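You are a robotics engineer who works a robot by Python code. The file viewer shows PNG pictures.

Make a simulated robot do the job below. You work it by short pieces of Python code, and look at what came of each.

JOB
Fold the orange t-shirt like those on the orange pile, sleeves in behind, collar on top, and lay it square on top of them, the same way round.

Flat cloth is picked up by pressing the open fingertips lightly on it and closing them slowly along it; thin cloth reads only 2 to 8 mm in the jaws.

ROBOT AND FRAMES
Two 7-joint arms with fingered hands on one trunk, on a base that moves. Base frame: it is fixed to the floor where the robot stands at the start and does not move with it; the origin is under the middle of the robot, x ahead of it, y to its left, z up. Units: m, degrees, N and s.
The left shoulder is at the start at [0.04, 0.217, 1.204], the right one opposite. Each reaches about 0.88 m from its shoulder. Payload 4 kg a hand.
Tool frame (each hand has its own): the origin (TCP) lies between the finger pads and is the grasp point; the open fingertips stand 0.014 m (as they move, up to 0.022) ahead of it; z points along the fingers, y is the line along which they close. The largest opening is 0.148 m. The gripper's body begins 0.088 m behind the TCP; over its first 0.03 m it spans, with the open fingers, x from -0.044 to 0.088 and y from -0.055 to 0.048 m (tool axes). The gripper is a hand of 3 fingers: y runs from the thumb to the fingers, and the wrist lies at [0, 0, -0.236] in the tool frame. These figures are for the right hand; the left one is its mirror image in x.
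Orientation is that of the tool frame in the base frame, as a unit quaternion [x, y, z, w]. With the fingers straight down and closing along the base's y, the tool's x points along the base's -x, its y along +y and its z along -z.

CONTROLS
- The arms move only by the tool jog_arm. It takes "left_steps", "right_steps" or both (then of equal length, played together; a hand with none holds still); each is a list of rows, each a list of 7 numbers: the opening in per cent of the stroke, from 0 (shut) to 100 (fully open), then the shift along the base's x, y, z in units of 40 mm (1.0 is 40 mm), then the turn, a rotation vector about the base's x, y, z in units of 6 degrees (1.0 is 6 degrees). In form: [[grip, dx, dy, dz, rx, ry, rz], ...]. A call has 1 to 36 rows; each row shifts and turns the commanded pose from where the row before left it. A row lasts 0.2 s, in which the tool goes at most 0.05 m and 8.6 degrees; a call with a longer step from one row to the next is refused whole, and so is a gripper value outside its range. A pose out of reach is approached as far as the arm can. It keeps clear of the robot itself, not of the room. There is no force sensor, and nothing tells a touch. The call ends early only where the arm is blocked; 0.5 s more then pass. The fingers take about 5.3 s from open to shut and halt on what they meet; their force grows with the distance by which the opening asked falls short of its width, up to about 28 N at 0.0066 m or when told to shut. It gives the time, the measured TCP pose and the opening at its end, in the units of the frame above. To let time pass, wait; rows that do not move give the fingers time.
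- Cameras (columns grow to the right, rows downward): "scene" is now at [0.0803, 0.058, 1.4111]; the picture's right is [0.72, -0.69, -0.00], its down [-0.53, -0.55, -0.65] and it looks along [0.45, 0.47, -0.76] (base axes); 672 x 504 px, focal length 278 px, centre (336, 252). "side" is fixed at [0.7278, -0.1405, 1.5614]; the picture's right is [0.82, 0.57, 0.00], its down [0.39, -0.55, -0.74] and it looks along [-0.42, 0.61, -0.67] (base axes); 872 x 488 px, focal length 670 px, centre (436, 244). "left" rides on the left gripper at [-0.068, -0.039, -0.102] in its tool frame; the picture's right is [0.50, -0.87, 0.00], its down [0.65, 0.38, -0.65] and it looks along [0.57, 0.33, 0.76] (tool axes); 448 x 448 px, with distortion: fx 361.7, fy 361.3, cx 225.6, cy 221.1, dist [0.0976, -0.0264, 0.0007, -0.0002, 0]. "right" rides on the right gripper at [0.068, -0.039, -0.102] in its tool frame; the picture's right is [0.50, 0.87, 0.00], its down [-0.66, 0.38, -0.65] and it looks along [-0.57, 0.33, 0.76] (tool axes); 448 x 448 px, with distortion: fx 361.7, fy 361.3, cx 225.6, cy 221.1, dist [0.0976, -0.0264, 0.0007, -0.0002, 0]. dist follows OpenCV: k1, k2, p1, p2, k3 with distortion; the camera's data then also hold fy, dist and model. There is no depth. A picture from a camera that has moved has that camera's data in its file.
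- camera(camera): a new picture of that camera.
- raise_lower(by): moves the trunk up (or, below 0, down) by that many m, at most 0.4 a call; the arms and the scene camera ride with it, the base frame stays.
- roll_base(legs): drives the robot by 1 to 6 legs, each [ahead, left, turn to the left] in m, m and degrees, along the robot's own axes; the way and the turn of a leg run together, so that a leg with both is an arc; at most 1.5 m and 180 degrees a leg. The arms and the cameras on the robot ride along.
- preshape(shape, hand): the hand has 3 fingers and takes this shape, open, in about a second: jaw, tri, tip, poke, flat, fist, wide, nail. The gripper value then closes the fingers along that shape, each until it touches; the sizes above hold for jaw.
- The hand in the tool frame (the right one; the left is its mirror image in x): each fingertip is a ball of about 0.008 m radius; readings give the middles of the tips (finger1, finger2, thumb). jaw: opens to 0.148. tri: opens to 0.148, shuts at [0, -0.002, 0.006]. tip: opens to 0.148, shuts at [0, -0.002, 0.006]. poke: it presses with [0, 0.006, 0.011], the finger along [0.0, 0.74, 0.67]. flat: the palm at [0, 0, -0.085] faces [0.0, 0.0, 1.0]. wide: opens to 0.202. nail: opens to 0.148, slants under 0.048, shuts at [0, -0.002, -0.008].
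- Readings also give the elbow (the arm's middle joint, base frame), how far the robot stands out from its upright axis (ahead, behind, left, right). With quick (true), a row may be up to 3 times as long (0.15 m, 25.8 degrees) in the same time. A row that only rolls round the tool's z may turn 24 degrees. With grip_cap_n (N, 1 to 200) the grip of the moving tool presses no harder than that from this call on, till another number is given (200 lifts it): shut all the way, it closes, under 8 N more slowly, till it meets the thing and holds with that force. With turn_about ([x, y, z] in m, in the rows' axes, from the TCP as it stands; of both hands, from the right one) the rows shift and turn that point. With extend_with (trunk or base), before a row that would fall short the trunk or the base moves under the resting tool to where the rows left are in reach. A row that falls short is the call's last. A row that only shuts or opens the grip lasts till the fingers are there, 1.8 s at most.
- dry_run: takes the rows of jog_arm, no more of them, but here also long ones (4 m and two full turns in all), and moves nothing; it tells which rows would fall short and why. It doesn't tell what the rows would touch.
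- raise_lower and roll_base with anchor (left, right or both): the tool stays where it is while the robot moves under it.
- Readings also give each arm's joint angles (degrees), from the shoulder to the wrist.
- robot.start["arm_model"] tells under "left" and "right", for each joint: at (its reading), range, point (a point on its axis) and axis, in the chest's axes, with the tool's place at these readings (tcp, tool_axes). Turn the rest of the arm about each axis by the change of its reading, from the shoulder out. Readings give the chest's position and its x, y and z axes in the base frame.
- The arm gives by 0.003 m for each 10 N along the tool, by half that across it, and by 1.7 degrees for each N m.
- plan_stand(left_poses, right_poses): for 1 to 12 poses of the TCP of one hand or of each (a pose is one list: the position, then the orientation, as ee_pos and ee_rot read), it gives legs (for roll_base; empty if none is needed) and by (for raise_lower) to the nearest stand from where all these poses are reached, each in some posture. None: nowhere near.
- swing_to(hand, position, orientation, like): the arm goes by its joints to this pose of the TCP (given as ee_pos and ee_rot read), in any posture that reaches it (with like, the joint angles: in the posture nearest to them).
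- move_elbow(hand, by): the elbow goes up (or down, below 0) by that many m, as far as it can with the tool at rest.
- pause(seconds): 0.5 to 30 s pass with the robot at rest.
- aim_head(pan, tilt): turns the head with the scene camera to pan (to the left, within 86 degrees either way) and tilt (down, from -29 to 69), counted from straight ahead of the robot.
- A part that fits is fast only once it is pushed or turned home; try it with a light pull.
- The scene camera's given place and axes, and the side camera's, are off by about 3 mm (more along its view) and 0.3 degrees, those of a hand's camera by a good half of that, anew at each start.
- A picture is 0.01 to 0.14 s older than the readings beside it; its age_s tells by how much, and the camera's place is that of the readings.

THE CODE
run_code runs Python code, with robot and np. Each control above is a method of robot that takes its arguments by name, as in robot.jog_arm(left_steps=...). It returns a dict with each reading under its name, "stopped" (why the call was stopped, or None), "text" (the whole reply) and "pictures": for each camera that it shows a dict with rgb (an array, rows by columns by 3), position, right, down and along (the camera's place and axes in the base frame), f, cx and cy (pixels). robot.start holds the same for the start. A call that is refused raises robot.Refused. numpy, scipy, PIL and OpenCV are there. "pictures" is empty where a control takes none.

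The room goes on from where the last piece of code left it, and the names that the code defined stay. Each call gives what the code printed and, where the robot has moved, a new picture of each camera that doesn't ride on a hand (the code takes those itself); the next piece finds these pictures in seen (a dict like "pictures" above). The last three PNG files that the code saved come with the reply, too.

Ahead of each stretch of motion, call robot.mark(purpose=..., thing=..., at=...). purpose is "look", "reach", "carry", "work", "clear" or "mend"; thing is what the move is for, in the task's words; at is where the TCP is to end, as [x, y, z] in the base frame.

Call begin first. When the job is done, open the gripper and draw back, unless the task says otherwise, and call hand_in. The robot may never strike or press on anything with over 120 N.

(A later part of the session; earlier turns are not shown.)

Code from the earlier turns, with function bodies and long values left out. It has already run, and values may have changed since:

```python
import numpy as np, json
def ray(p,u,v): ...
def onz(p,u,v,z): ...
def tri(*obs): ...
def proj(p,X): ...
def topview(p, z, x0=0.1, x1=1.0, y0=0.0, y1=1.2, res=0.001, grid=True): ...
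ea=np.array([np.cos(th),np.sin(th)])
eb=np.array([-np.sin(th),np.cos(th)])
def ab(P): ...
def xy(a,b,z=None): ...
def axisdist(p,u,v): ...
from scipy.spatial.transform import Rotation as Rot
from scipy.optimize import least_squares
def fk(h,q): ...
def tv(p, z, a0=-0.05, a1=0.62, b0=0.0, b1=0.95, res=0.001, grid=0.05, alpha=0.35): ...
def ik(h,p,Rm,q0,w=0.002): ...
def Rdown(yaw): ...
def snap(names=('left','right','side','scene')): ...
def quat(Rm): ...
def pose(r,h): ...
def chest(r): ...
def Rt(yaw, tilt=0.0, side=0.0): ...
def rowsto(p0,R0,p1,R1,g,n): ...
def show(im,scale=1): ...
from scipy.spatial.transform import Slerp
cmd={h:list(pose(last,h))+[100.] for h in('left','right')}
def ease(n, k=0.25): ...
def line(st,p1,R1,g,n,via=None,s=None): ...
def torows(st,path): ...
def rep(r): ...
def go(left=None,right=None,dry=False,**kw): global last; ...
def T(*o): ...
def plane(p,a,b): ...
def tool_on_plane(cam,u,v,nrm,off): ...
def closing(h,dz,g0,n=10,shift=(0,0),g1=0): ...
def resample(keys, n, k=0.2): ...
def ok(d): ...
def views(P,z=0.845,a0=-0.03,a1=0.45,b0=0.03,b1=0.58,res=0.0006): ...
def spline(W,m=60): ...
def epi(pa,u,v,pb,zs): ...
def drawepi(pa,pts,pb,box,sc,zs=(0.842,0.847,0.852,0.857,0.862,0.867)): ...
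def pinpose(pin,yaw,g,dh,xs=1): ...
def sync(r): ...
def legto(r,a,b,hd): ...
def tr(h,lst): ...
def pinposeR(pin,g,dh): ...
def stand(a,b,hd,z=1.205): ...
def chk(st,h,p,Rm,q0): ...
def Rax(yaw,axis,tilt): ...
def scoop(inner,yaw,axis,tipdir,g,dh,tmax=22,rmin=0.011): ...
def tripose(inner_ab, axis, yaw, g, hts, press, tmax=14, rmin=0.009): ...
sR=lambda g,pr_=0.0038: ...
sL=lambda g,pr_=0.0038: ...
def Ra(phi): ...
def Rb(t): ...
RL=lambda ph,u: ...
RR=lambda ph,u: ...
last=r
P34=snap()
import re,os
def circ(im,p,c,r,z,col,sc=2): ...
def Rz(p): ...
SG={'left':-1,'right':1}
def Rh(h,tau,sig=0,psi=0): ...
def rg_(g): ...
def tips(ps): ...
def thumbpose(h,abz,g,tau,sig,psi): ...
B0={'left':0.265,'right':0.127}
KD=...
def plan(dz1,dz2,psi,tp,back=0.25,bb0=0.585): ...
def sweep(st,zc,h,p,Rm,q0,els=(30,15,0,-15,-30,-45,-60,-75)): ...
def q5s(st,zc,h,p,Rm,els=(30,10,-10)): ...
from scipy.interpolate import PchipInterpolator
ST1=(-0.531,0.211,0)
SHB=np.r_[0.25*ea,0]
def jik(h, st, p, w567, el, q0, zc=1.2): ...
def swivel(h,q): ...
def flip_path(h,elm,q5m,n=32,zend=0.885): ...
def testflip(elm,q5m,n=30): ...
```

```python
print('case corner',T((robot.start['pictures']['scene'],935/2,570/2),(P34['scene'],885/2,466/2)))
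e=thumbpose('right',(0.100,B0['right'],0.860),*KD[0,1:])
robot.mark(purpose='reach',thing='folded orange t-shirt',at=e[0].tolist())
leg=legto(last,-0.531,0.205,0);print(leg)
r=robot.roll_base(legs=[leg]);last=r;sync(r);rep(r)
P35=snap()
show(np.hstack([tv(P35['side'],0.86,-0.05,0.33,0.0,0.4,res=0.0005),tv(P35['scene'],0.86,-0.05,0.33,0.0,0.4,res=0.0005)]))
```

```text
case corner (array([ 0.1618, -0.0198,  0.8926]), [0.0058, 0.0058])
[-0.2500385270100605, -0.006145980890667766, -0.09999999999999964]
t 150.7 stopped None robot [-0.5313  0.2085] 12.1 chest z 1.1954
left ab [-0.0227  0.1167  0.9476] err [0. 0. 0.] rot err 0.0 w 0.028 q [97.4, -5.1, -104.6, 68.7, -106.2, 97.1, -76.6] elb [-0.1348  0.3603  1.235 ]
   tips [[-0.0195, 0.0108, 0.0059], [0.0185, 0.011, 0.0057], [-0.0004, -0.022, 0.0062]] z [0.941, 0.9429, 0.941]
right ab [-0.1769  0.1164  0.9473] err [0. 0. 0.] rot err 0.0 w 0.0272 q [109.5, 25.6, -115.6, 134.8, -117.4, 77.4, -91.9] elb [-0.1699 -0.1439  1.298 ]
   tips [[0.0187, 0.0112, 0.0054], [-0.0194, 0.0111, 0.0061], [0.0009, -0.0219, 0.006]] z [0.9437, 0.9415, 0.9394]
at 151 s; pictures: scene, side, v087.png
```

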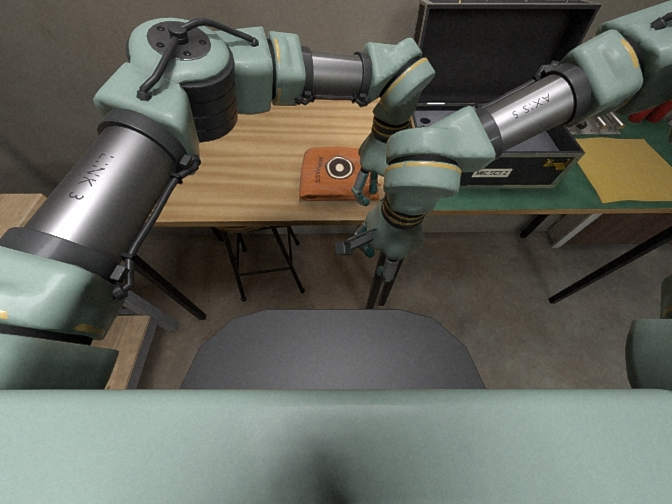

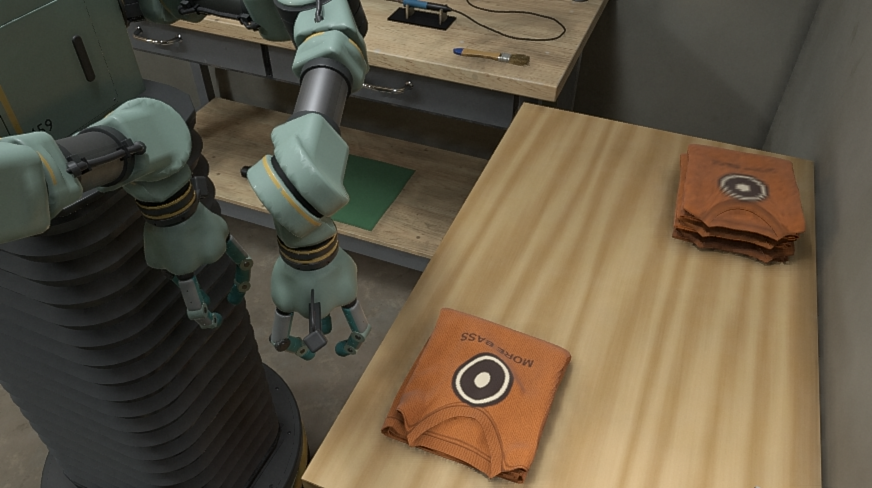

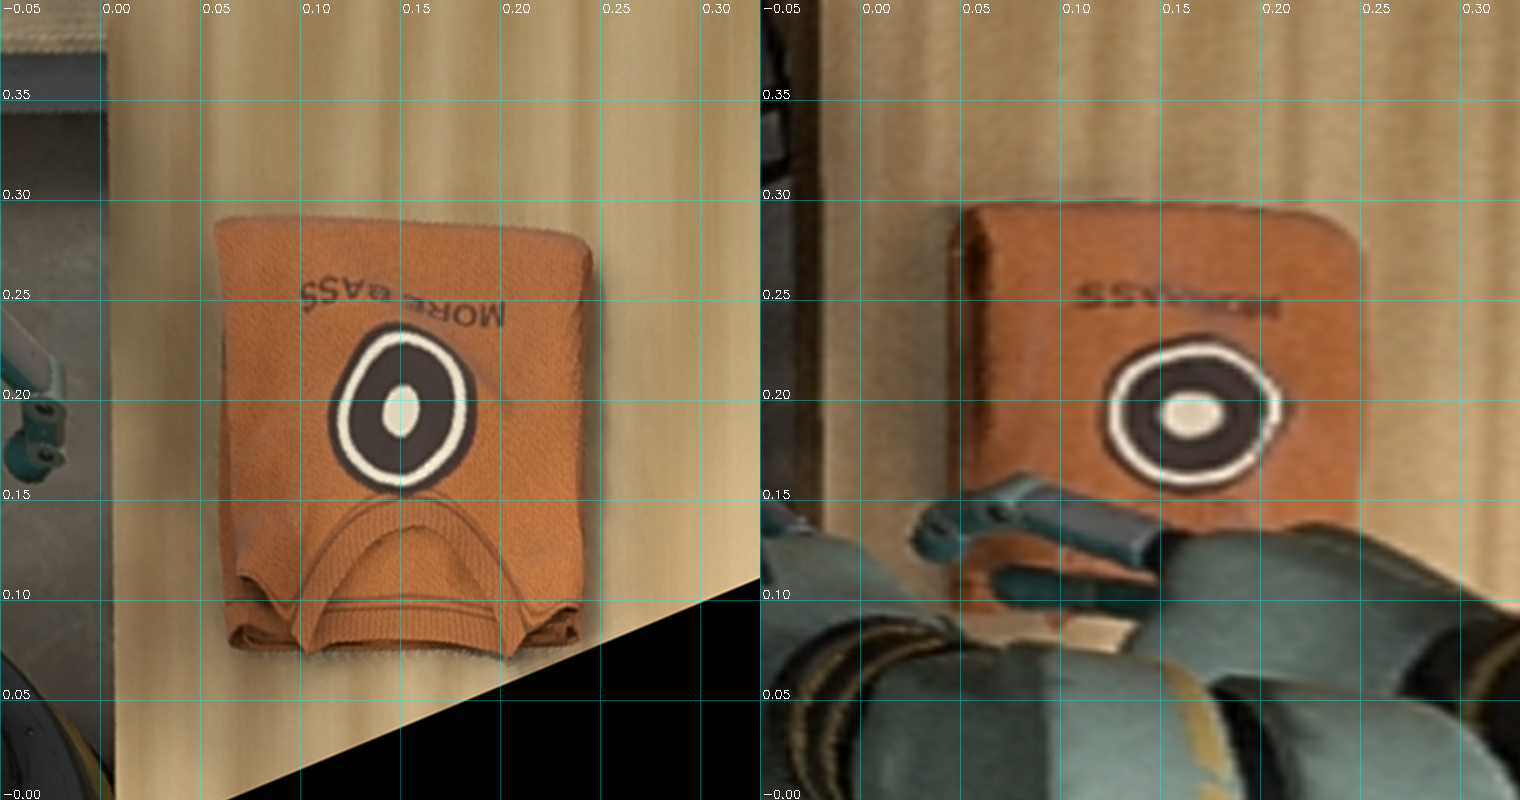

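```python
SHB=np.zeros(3);ST1=(-0.5313,0.2085,-0.3)
B0={'left':0.263,'right':0.131}
KD=np.array([[0.100,57,0.5,6,8],[0.075,57,2,6,8],[0.058,57,10,5,8],[0.043,55,27,4,8],[0.025,41,41,2,9],[0.008,30,55,0,10]])
PP={}
for h in ('left','right'):
    pth,tot,Q=flip_path(h,30,-50,31,zend=0.880)
    for z_ in (0.873,0.867,0.863,0.861): pth.append(thumbpose(h,(0.100,B0[h],z_),*KD[0,1:]))
    PP[h]=pth;print(h,tot,'min tip z',[round(tips(p)[:,2].min(),3) for p in pth[::3]],tips(pth[-1]).round(3))
print('tip gap',[round(min(np.linalg.norm(x-y) for x in tips(l) for y in tips(r_)),3) for l,r_ in zip(PP['left'],PP['right'])])
d=go(PP['left']+[[xy(0.0,B0['left'],0.86),Rh('left',70,0,10),0]],PP['right']+[[xy(0.0,B0['right'],0.86),Rh('right',70,0,10),0]],dry=True)
d=go(PP['left'],PP['right'],dry=True)
```

```text
left 24.00328754188516 min tip z [np.float64(0.942), np.float64(0.945), np.float64(0.939), np.float64(0.931), np.float64(0.919), np.float64(0.909), np.float64(0.901), np.float64(0.89), np.float64(0.884), np.float64(0.883), np.float64(0.875), np.float64(0.858)] [[0.1   0.263 0.861]
 [0.019 0.231 0.865]
 [0.032 0.316 0.856]]
right 26.025716774972786 min tip z [np.float64(0.939), np.float64(0.946), np.float64(0.942), np.float64(0.934), np.float64(0.923), np.float64(0.909), np.float64(0.9), np.float64(0.89), np.float64(0.884), np.float64(0.883), np.float64(0.875), np.float64(0.858)] [[0.1   0.131 0.861]
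 [0.032 0.078 0.856]
 [0.019 0.163 0.865]]
tip gap [np.float64(0.094), np.float64(0.086), np.float64(0.05), np.float64(0.03), np.float64(0.048), np.float64(0.077), np.float64(0.097), np.float64(0.099), np.float64(0.1), np.float64(0.097), np.float64(0.094), np.float64(0.091), np.float64(0.088), np.float64(0.085), np.float64(0.083), np.float64(0.082), np.float64(0.08), np.float64(0.079), np.float64(0.078), np.float64(0.077), np.float64(0.078), np.float64(0.079), np.float64(0.082), np.float64(0.087), np.float64(0.092), np.float64(0.096), np.float64(0.088), np.float64(0.081), np.float64(0.074), np.float64(0.069), np.float64(0.067), np.float64(0.067), np.float64(0.067), np.float64(0.067), np.float64(0.067)]
left_steps 36 max step 0.05133500202753307 69.64538917589509
right_steps 36 max step 0.05133500202753309 69.64538917589508
every row is in reach
left fingertips at the last pose, as now bent (base frame): [[0.32, 0.368, 0.848], [0.322, 0.331, 0.848], [0.332, 0.35, 0.879]]
right fingertips at the last pose, as now bent (base frame): [[0.356, 0.203, 0.848], [0.341, 0.238, 0.848], [0.359, 0.225, 0.879]]
left_steps 35 max step 0.028398011188782157 7.066338845700738
right_steps 35 max step 0.026433117753958974 7.661722716660519
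every row is in reach
left fingertips at the last pose, as now bent (base frame): [[0.354, 0.385, 0.859], [0.357, 0.348, 0.863], [0.389, 0.369, 0.861]]
right fingertips at the last pose, as now bent (base frame): [[0.394, 0.203, 0.859], [0.38, 0.238, 0.863], [0.418, 0.232, 0.861]]
at 151 s; pictures: scene, side
```

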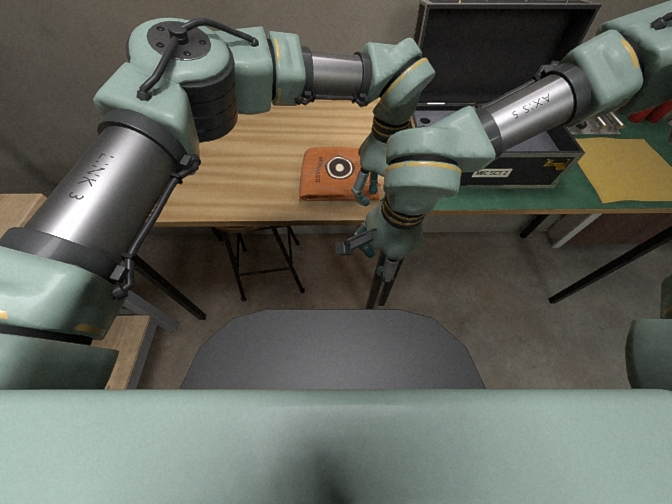

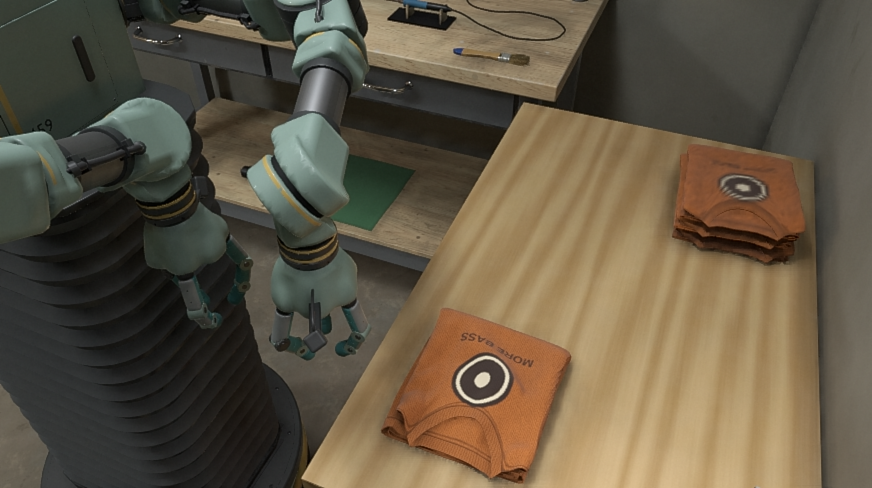

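```python
def spheres(h,ps):
    p,Rm,g=ps;r=rg_(g);Rk=0.044+0.031*g/100;sx=1 if h=='right' else -1
    S_=[([sx*0.072,-0.042,-0.108],0.024),([sx*0.05,-0.03,-0.12],0.015),([0,0,-0.115],0.055),([0,0,-0.17],0.04),([0,0,-0.236],0.065)]
    for u in ([0,-1],[0.866,0.5],[-0.866,0.5]):
        u=np.array(u)
        for rr,z in ((r,0.006),((r+Rk)/2,-0.02),(Rk,-0.045),((Rk+0.04)/2,-0.07)): S_.append(([*(u*rr),z],0.012))
    return np.array([p+Rm@np.array(c) for c,_ in S_]),np.array([x for _,x in S_])
def clear(l,r_):
    A,ra=spheres('left',l);B_,rb=spheres('right',r_)
    return float((np.linalg.norm(A[:,None]-B_[None],axis=2)-ra[:,None]-rb[None]).min())
for h in PP:
    for i,ps in enumerate(PP[h]): ps[2]=float(np.interp(i,[10,25],[19,57]))
cl=[round(clear(l,r_),3) for l,r_ in zip(PP['left'],PP['right'])];print(cl)
if min(cl)>0.012:
    robot.mark(purpose='reach',thing='folded orange t-shirt',at=PP['right'][-1][0].tolist())
    r=go(PP['left'],PP['right'])
    P36=snap();views(P36,0.86,-0.08,0.33,0.0,0.4,0.0005)
```

```text
[0.044, 0.035, 0.026, 0.025, 0.055, 0.067, 0.092, 0.108, 0.111, 0.11, 0.107, 0.101, 0.096, 0.091, 0.086, 0.082, 0.079, 0.075, 0.072, 0.069, 0.067, 0.065, 0.061, 0.06, 0.046, 0.035, 0.032, 0.036, 0.04, 0.037, 0.036, 0.036, 0.036, 0.036, 0.036]
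t 155.4 stopped None robot [-0.5312  0.2084] 12.1 chest z 1.2036
left ab [0.0438 0.2741 0.953 ] err [-6.5672  3.4814 86.471 ] rot err 93.5 w 0.0504 q [21.6, 20.6, -23.3, 116.7, -163.9, 63.5, -53.8] elb [-0.3398  0.5406  0.893 ]
   tips [[-0.0291, 0.0166, 0.0059], [0.0291, 0.0169, 0.0055], [-0.0004, -0.0335, 0.0059]] z [0.9547, 0.9221, 0.9768]
right ab [0.0439 0.1205 0.9539] err [-6.4497 -2.9037 87.371 ] rot err 98.5 w 0.0488 q [24.5, 28.9, -30.5, 117.1, -163.9, 56.4, -49.7] elb [-0.3369 -0.1727  0.917 ]
   tips [[0.0288, 0.0169, 0.0057], [-0.0298, 0.0166, 0.006], [0.0002, -0.033, 0.0065]] z [0.96, 0.9209, 0.9741]
at 155 s; pictures: scene, side, v088.png, v089.png
```

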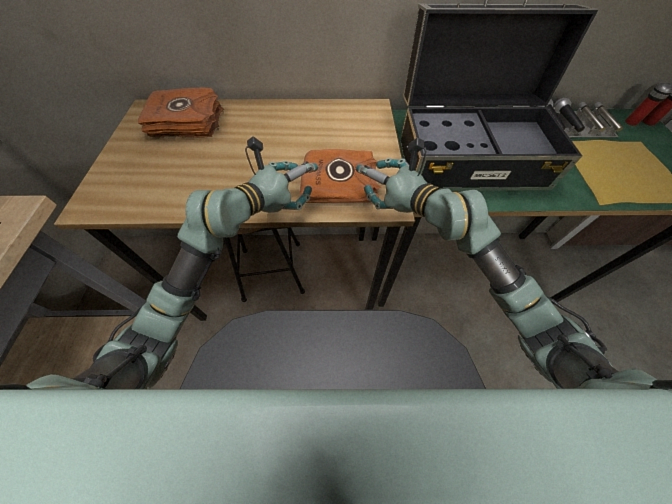

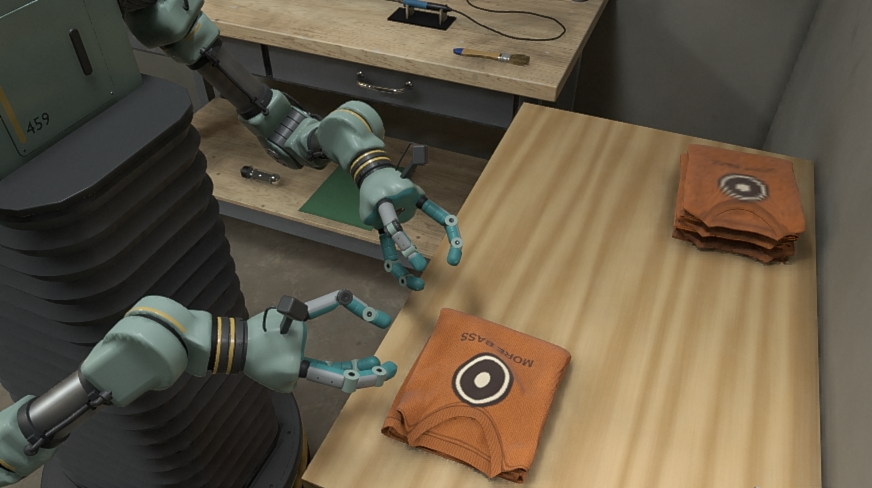

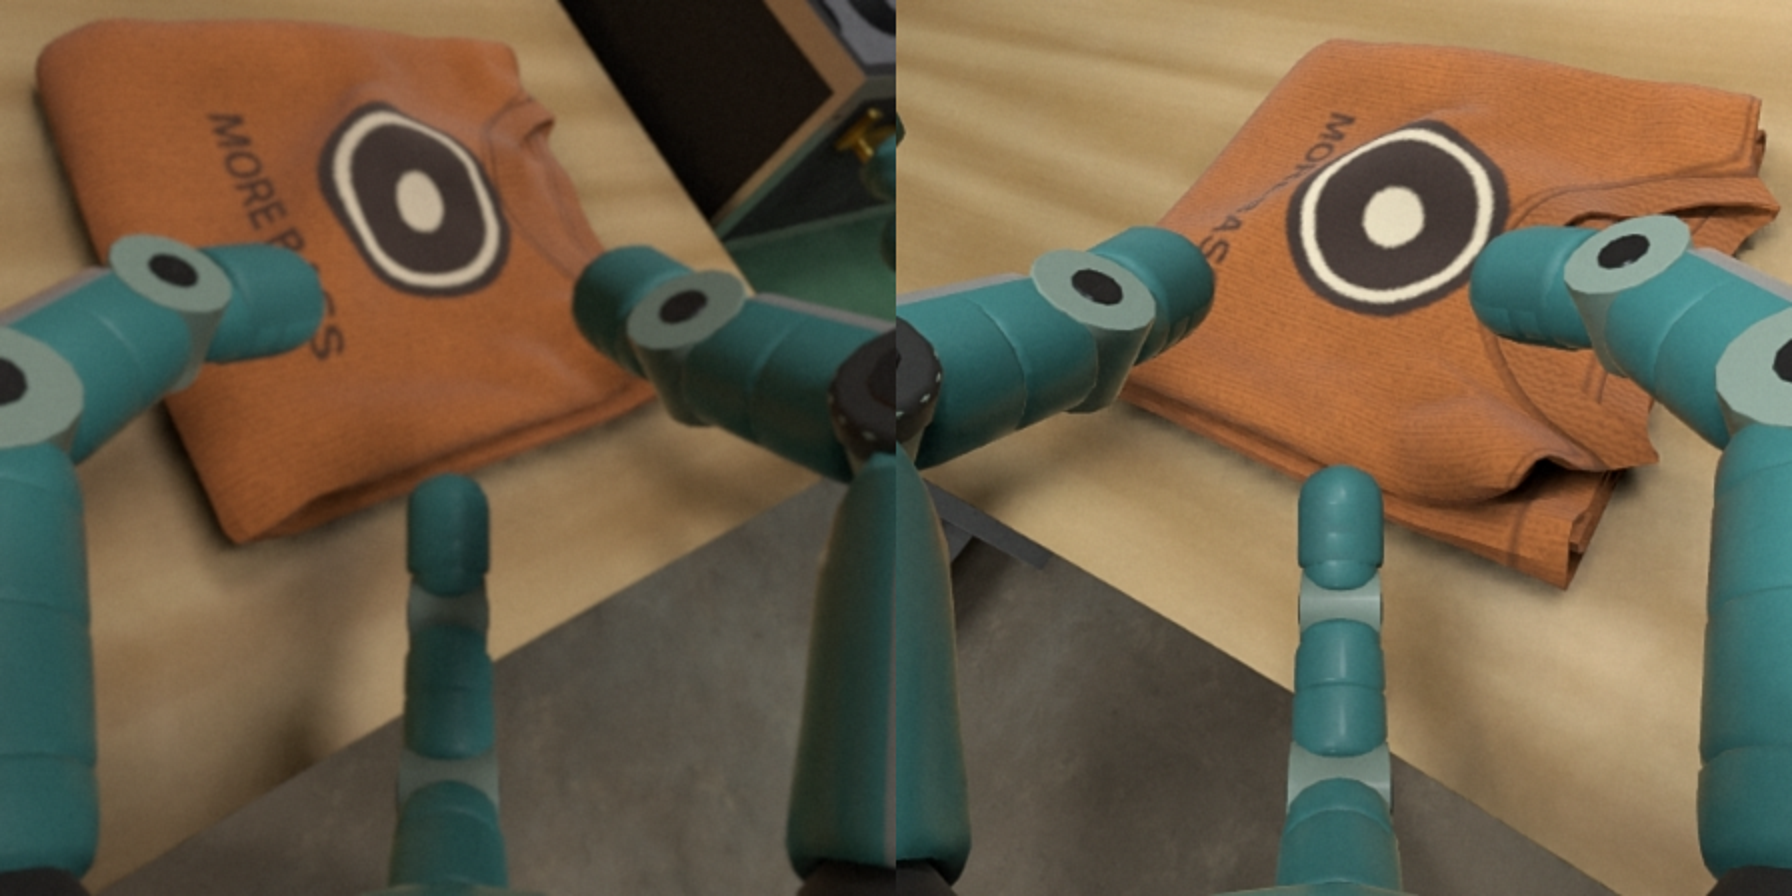

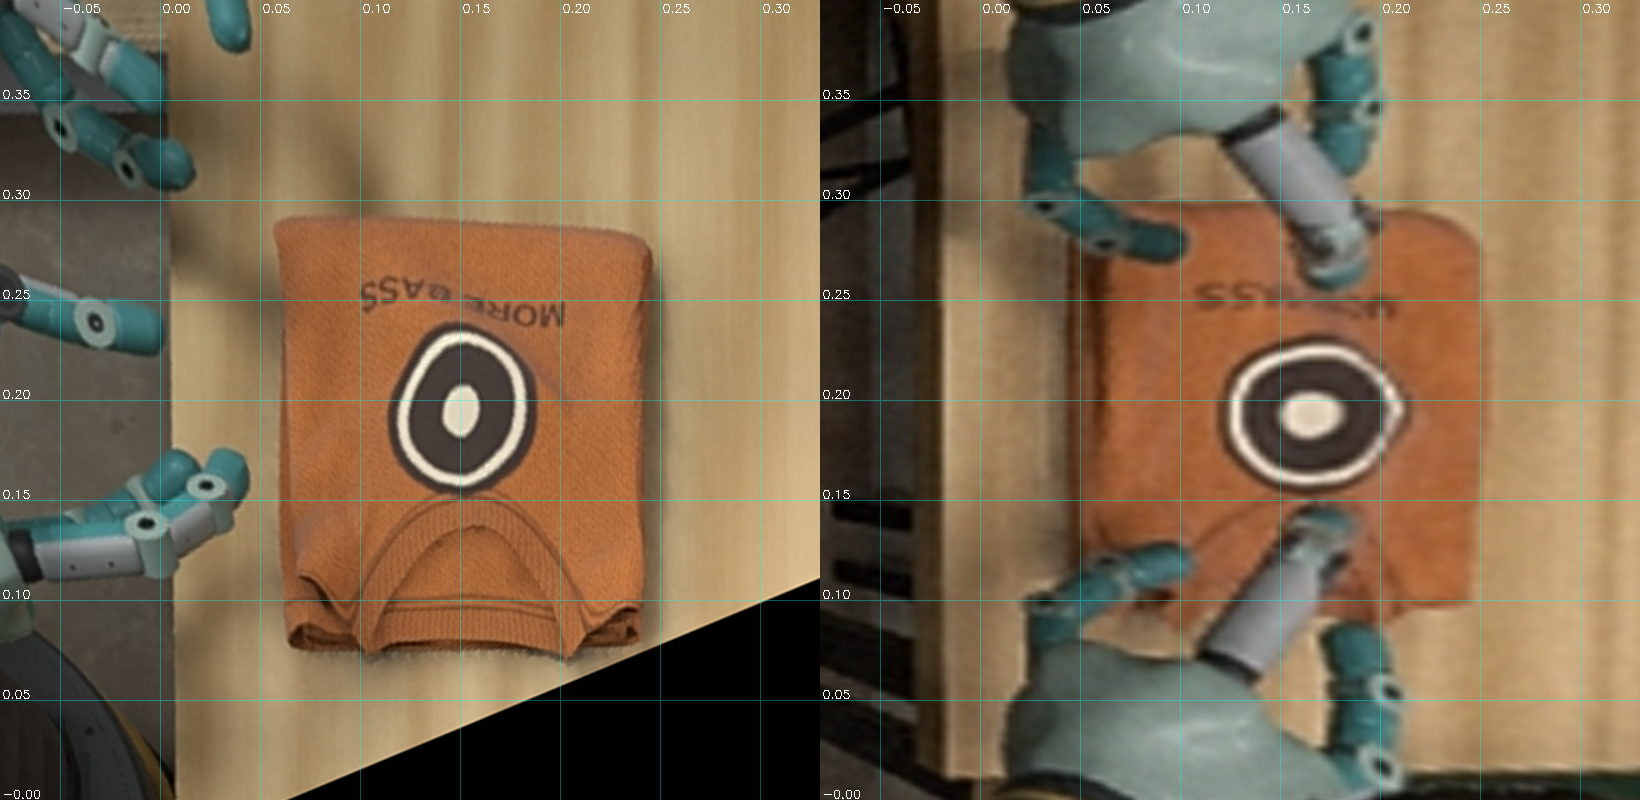

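```python
print(last['text'][:2500])
sync(last)
for h in ('left','right'):
    z=cmd[h][1][:,2];y=cmd[h][1][:,1];cmd[h][2]=last[h+'_gripper_width']/0.148*100
    print(h,'tilt %.0f toe %.0f'%(np.degrees(np.arccos(-z[2])),SG[h]*np.degrees(np.arctan2(z[:2]@eb,z[:2]@ea))),'swivel',swivel(h,last[h+'_joint angles']),cmd[h][2])
```

```text
time_s: 155.4
left_ee_pos: [0.3599, 0.3691, 0.953]
left_ee_rot: [-0.204, 0.789, -0.367, 0.449]
left_gripper_width: 0.0504
left_shape: jaw
left_fingertips: [[-0.0291, 0.0166, 0.0059], [0.0291, 0.0169, 0.0055], [-0.0004, -0.0335, 0.0059]]
left_joint angles: [21.6, 20.6, -23.3, 116.7, -163.9, 63.5, -53.8]
left_elbow: [-0.072, 0.547, 0.893]
left hand out of reach, approached as far as the arm can: row 17 (row 17: joint 5 at its end (1 is at the shoulder); short by 0.002 m and 3.0 degrees)
right_ee_pos: [0.393, 0.2191, 0.9539]
right_ee_rot: [0.813, 0.021, 0.4, -0.423]
right_gripper_width: 0.0488
right_shape: jaw
right_fingertips: [[0.0288, 0.0169, 0.0057], [-0.0298, 0.0166, 0.006], [0.0002, -0.033, 0.0065]]
right_joint angles: [24.5, 28.9, -30.5, 117.1, -163.9, 56.4, -49.7]
right_elbow: [0.084, -0.149, 0.917]
left joints allow a turn about the tool's z of: [120.0, -240.0]
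right joints allow a turn about the tool's z of: [250.0, -120.0]
trunk travel left (down, up): [-0.375, 0.131]
robot x, y, heading: [-0.1876, 0.1815, 12.1]
stands out: [0.62, 0.28, 0.4, 0.46]
chest position: [-0.1862, 0.1806, 1.2036]
chest axes: [[0.9775, 0.2111, -0.0037], [-0.2111, 0.9775, 0.0001], [0.0036, 0.0006, 1.0]]
head pan, tilt: [-0.1, 57.9]
left tilt 71 toe 37 swivel -60.22669988951788 34.054054054054056
right tilt 71 toe 36 swivel -49.13694457785517 32.972972972972975
at 155 s; pictures: none, as the robot has not moved
```

```python
HV={h:thumbpose(h,(0.095,B0[h],0.945),57,6,6,8) for h in ('left','right')}
LK={}
for h in HV:
    l=sweep(ST1,1.2,h,ab(HV[h][0]),HV[h][1],[85,20,-100,75,117,-85,-105],els=(5,))[0];LK[h]=[float(v) for v in eval(re.search(r'q=(\[.*?\])',l).group(1))];print(h,l)
robot.mark(purpose='mend',thing='folded orange t-shirt',at=HV['left'][0].tolist())
try:
    r=robot.swing_to(hand='left',position=HV['left'][0].tolist(),orientation=quat(HV['left'][1]),like=LK['left']);last=r;sync(r);rep(r);print(r['text'][:300])
except robot.Refused as e: print('refused',e)
```

```text
left 5: q=[91, 21, -96, 81, 118, -91, -101] el=[-0.14, 0.52, 1.2] c=0.000
right 5: q=[91, 23, -96, 82, 118, -91, -103] el=[-0.15, -0.12, 1.2] c=0.000
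t 162.7 stopped None robot [-0.5312  0.2084] 12.1 chest z 1.2041
left ab [0.0453 0.2702 0.9464] err [0. 0. 0.] rot err 0.0 w 0.0504 q [90.1, 21.0, -94.4, 81.6, 117.1, -92.2, -99.9] elb [-0.1414  0.5256  1.203 ]
   tips [[-0.0291, 0.0166, 0.0059], [0.0291, 0.0169, 0.0055], [-0.0004, -0.0335, 0.0059]] z [0.9358, 0.9423, 0.9439]
right ab [0.0432 0.1199 0.9543] err [0. 0. 0.] rot err 0.0 w 0.0488 q [23.9, 28.4, -29.6, 117.5, -163.9, 57.1, -50.7] elb [-0.3385 -0.1703  0.915 ]
   tips [[0.0288, 0.0169, 0.0057], [-0.0298, 0.0166, 0.006], [0.0002, -0.033, 0.0065]] z [0.9604, 0.9213, 0.9745]
time_s: 162.7
left_ee_pos: [0.3622, 0.3656, 0.9464]
left_ee_rot: [0.73, -0.68, 0.073, -0.001]
left_gripper_width: 0.0504
left_shape: jaw
left_fingertips: [[-0.0291, 0.0166, 0.0059], [0.0291, 0.0169, 0.0055], [-0.0004, -0.0335, 0.0059]]
left_joint angles: [90.1, 21.0, -94.4, 81.6, 117.1, -92.2, -99.9
at 163 s; pictures: scene, side
```

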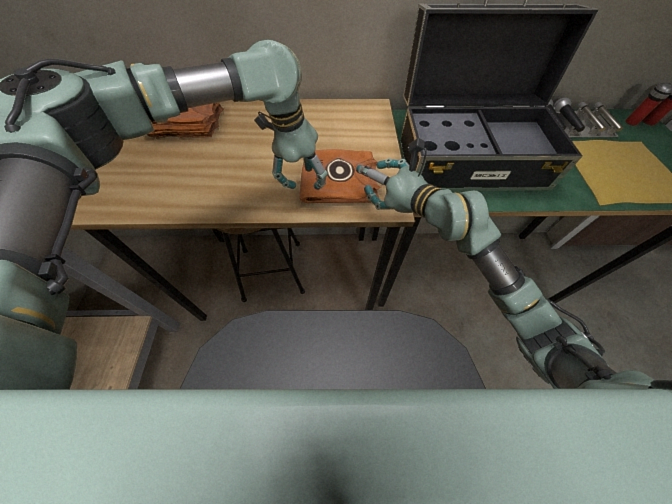

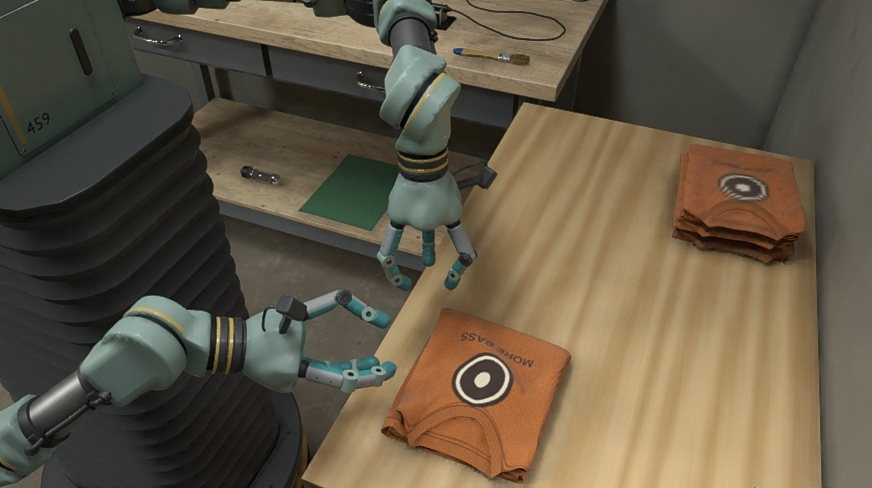

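```python
robot.mark(purpose='mend',thing='folded orange t-shirt',at=HV['right'][0].tolist())
try:
    r=robot.swing_to(hand='right',position=HV['right'][0].tolist(),orientation=quat(HV['right'][1]),like=LK['right']);last=r;sync(r);rep(r)
except robot.Refused as e: print('refused',e)
P37=snap();show(np.hstack([P37['left']['rgb'],P37['right']['rgb']]),2)
show(np.hstack([tv(P37[c],0.837,-0.05,0.2,0.0,0.4,res=0.0005,grid=0.025) for c in ('left','right','side')]))
```

```text
t 170.3 stopped None robot [-0.5312  0.2084] 12.1 chest z 1.2018
left ab [0.0449 0.2703 0.9461] err [0. 0. 0.] rot err 0.0 w 0.0504 q [90.4, 21.1, -94.4, 82.1, 117.3, -92.4, -99.5] elb [-0.1412  0.5266  1.203 ]
   tips [[-0.0291, 0.0166, 0.0059], [0.0291, 0.0169, 0.0055], [-0.0004, -0.0335, 0.0059]] z [0.9355, 0.942, 0.9436]
right ab [0.0451 0.1242 0.9463] err [0. 0. 0.] rot err 0.0 w 0.0492 q [90.2, 23.3, -94.1, 83.0, 117.3, -92.3, -101.3] elb [-0.149 -0.128  1.202]
   tips [[0.0288, 0.0169, 0.0057], [-0.0298, 0.0166, 0.006], [0.0002, -0.033, 0.0065]] z [0.9358, 0.9419, 0.9432]
at 170 s; pictures: scene, side, v090.png, v091.png
```

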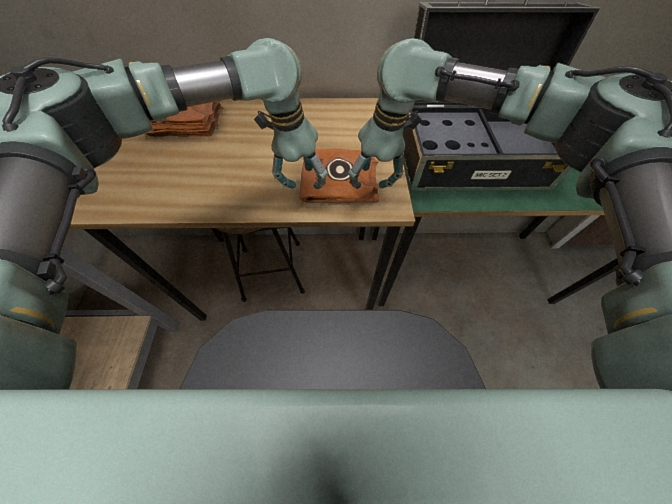

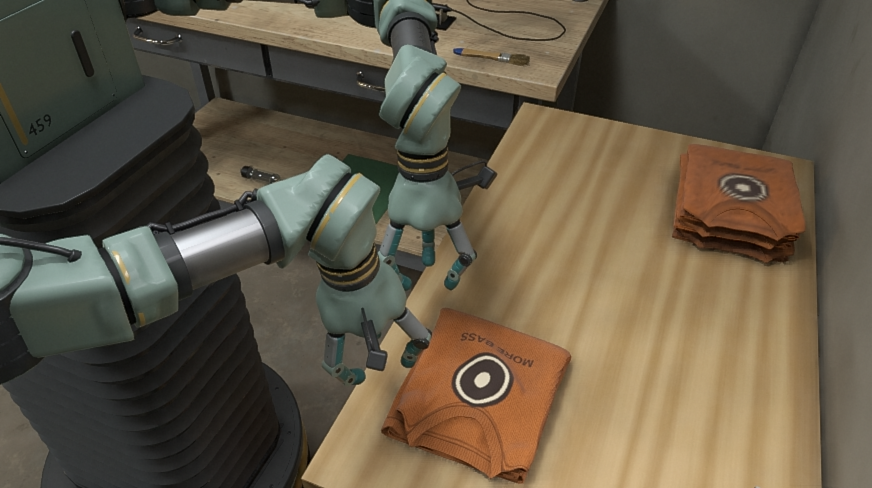

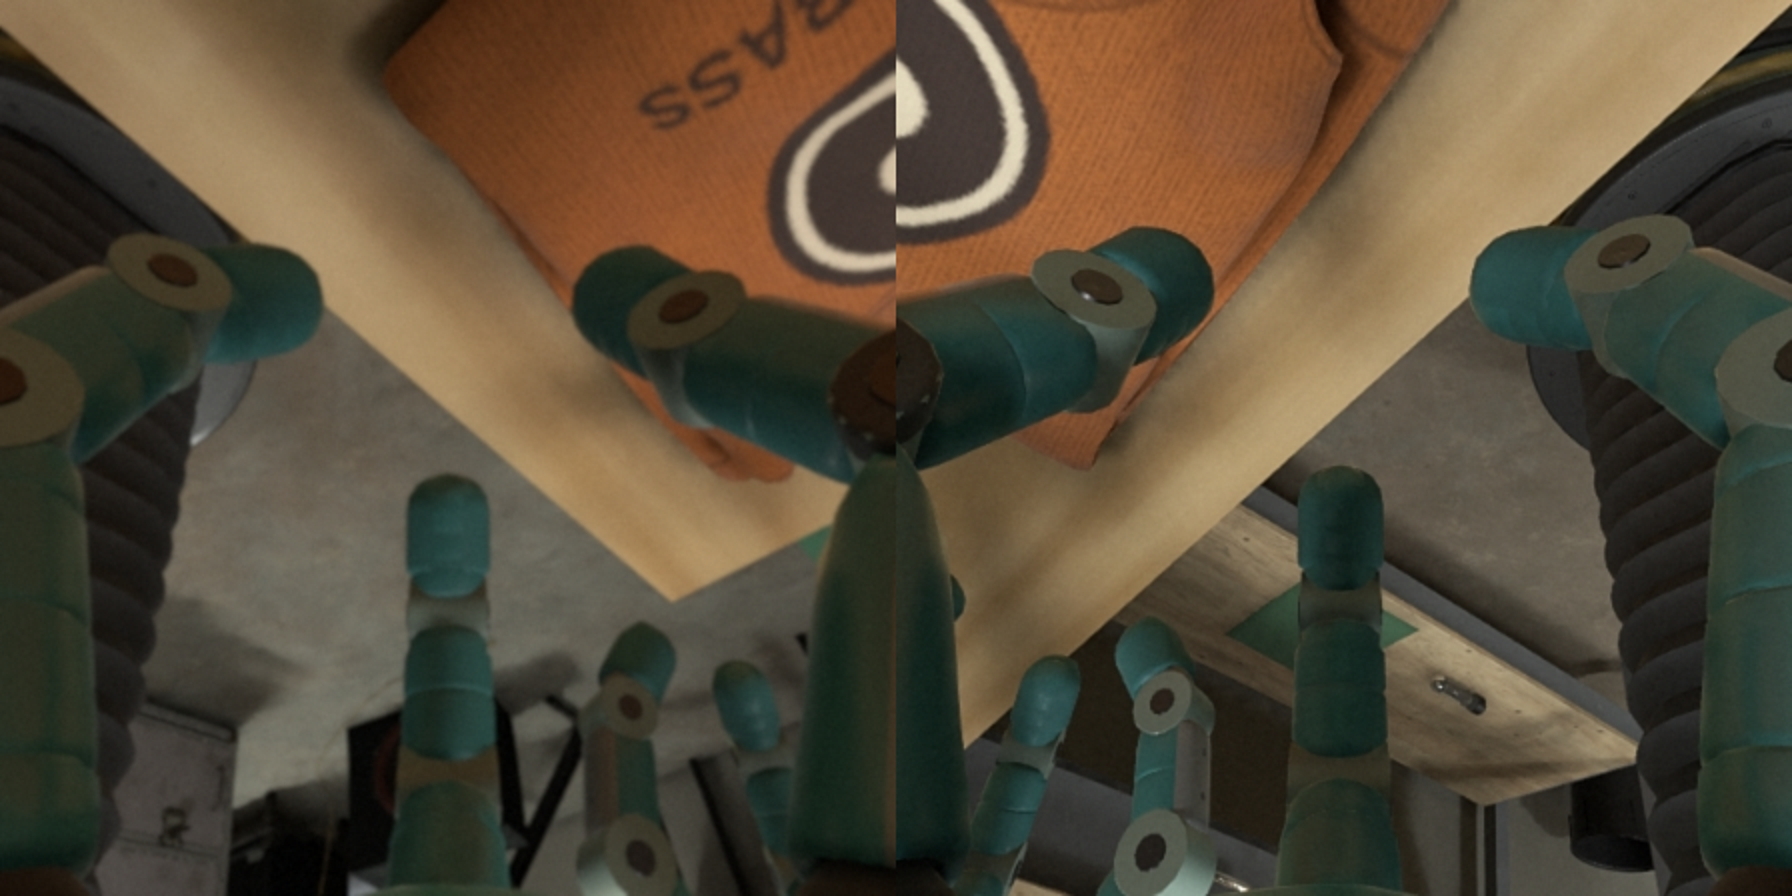

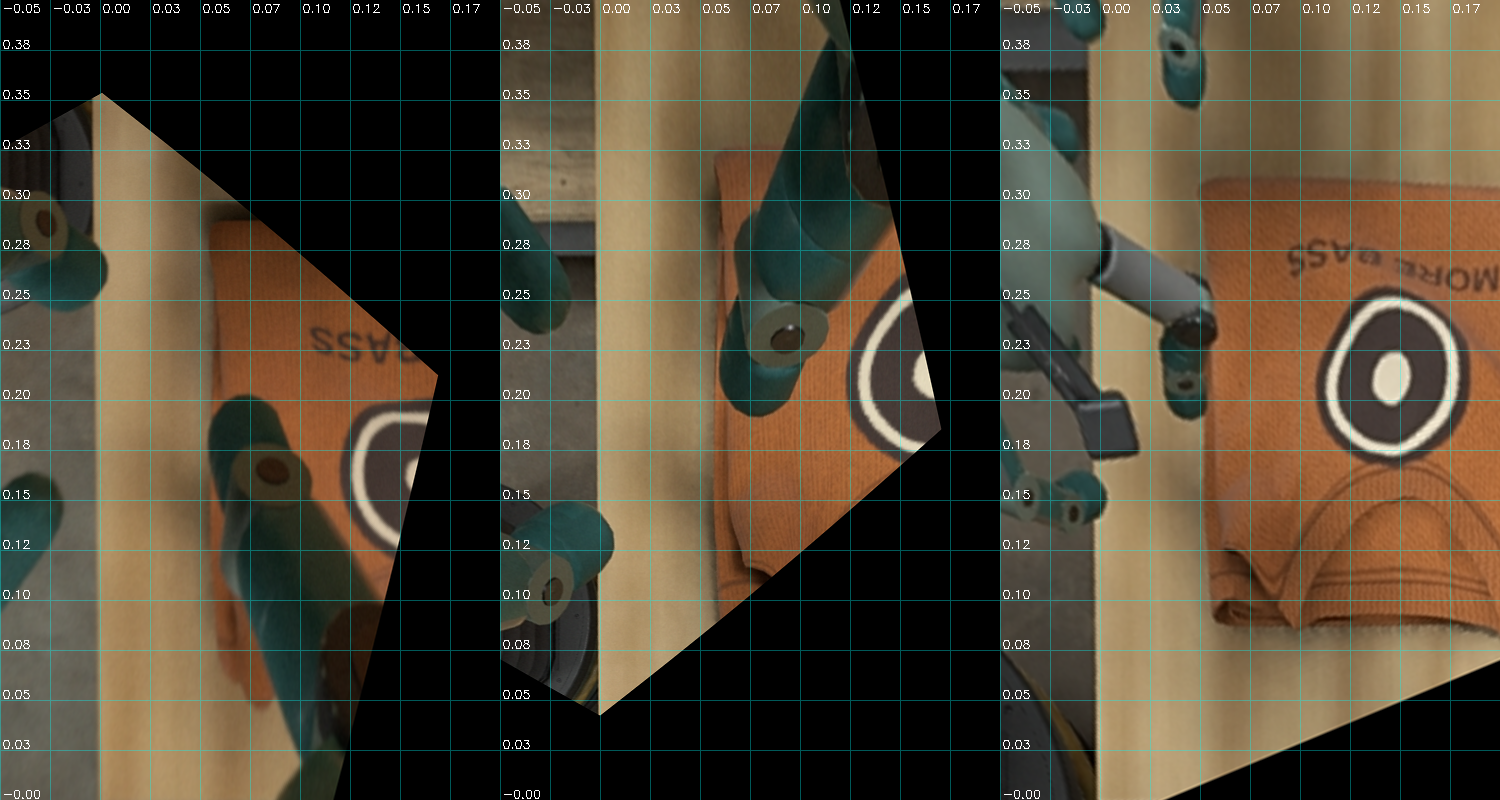

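```python
PP={}
for h in ('left','right'):
    e=thumbpose(h,(0.100,B0[h],0.870),*KD[0,1:])
    pth=line(cmd[h],e[0],e[1],57,8,s=np.array([0.08,0.22,0.40,0.58,0.74,0.86,0.94,1.0]))
    for z_ in (0.866,0.863,0.861): pth.append(thumbpose(h,(0.100,B0[h],z_),*KD[0,1:]))
    PP[h]=pth
robot.mark(purpose='reach',thing='folded orange t-shirt',at=PP['right'][-1][0].tolist())
r=go(PP['left'],PP['right'])
P38=snap();views(P38,0.86,-0.08,0.33,0.0,0.4,0.0005)
```

```text
t 173.1 stopped None robot [-0.5312  0.2084] 12.1 chest z 1.2018
left ab [0.0504 0.2704 0.8663] err [ 0.0901 -0.2349 -0.229 ] rot err 0.4 w 0.084 q [81.9, 17.0, -94.3, 70.6, 115.0, -91.0, -107.2] elb [-0.1388  0.5005  1.15  ]
   tips [[-0.044, 0.026, 0.0063], [0.0443, 0.0255, 0.0068], [0.0004, -0.0509, 0.0063]] z [0.8552, 0.8636, 0.8608]
right ab [0.0498 0.1231 0.8662] err [-0.555 -0.309 -0.329] rot err 0.5 w 0.0848 q [81.9, 19.0, -94.3, 71.7, 115.1, -91.2, -108.6] elb [-0.1441 -0.1014  1.151 ]
   tips [[0.0425, 0.0248, 0.0064], [-0.0438, 0.0254, 0.0065], [0.0006, -0.0498, 0.0059]] z [0.8553, 0.8636, 0.861]
at 173 s; pictures: scene, side, v092.png, v093.png
```

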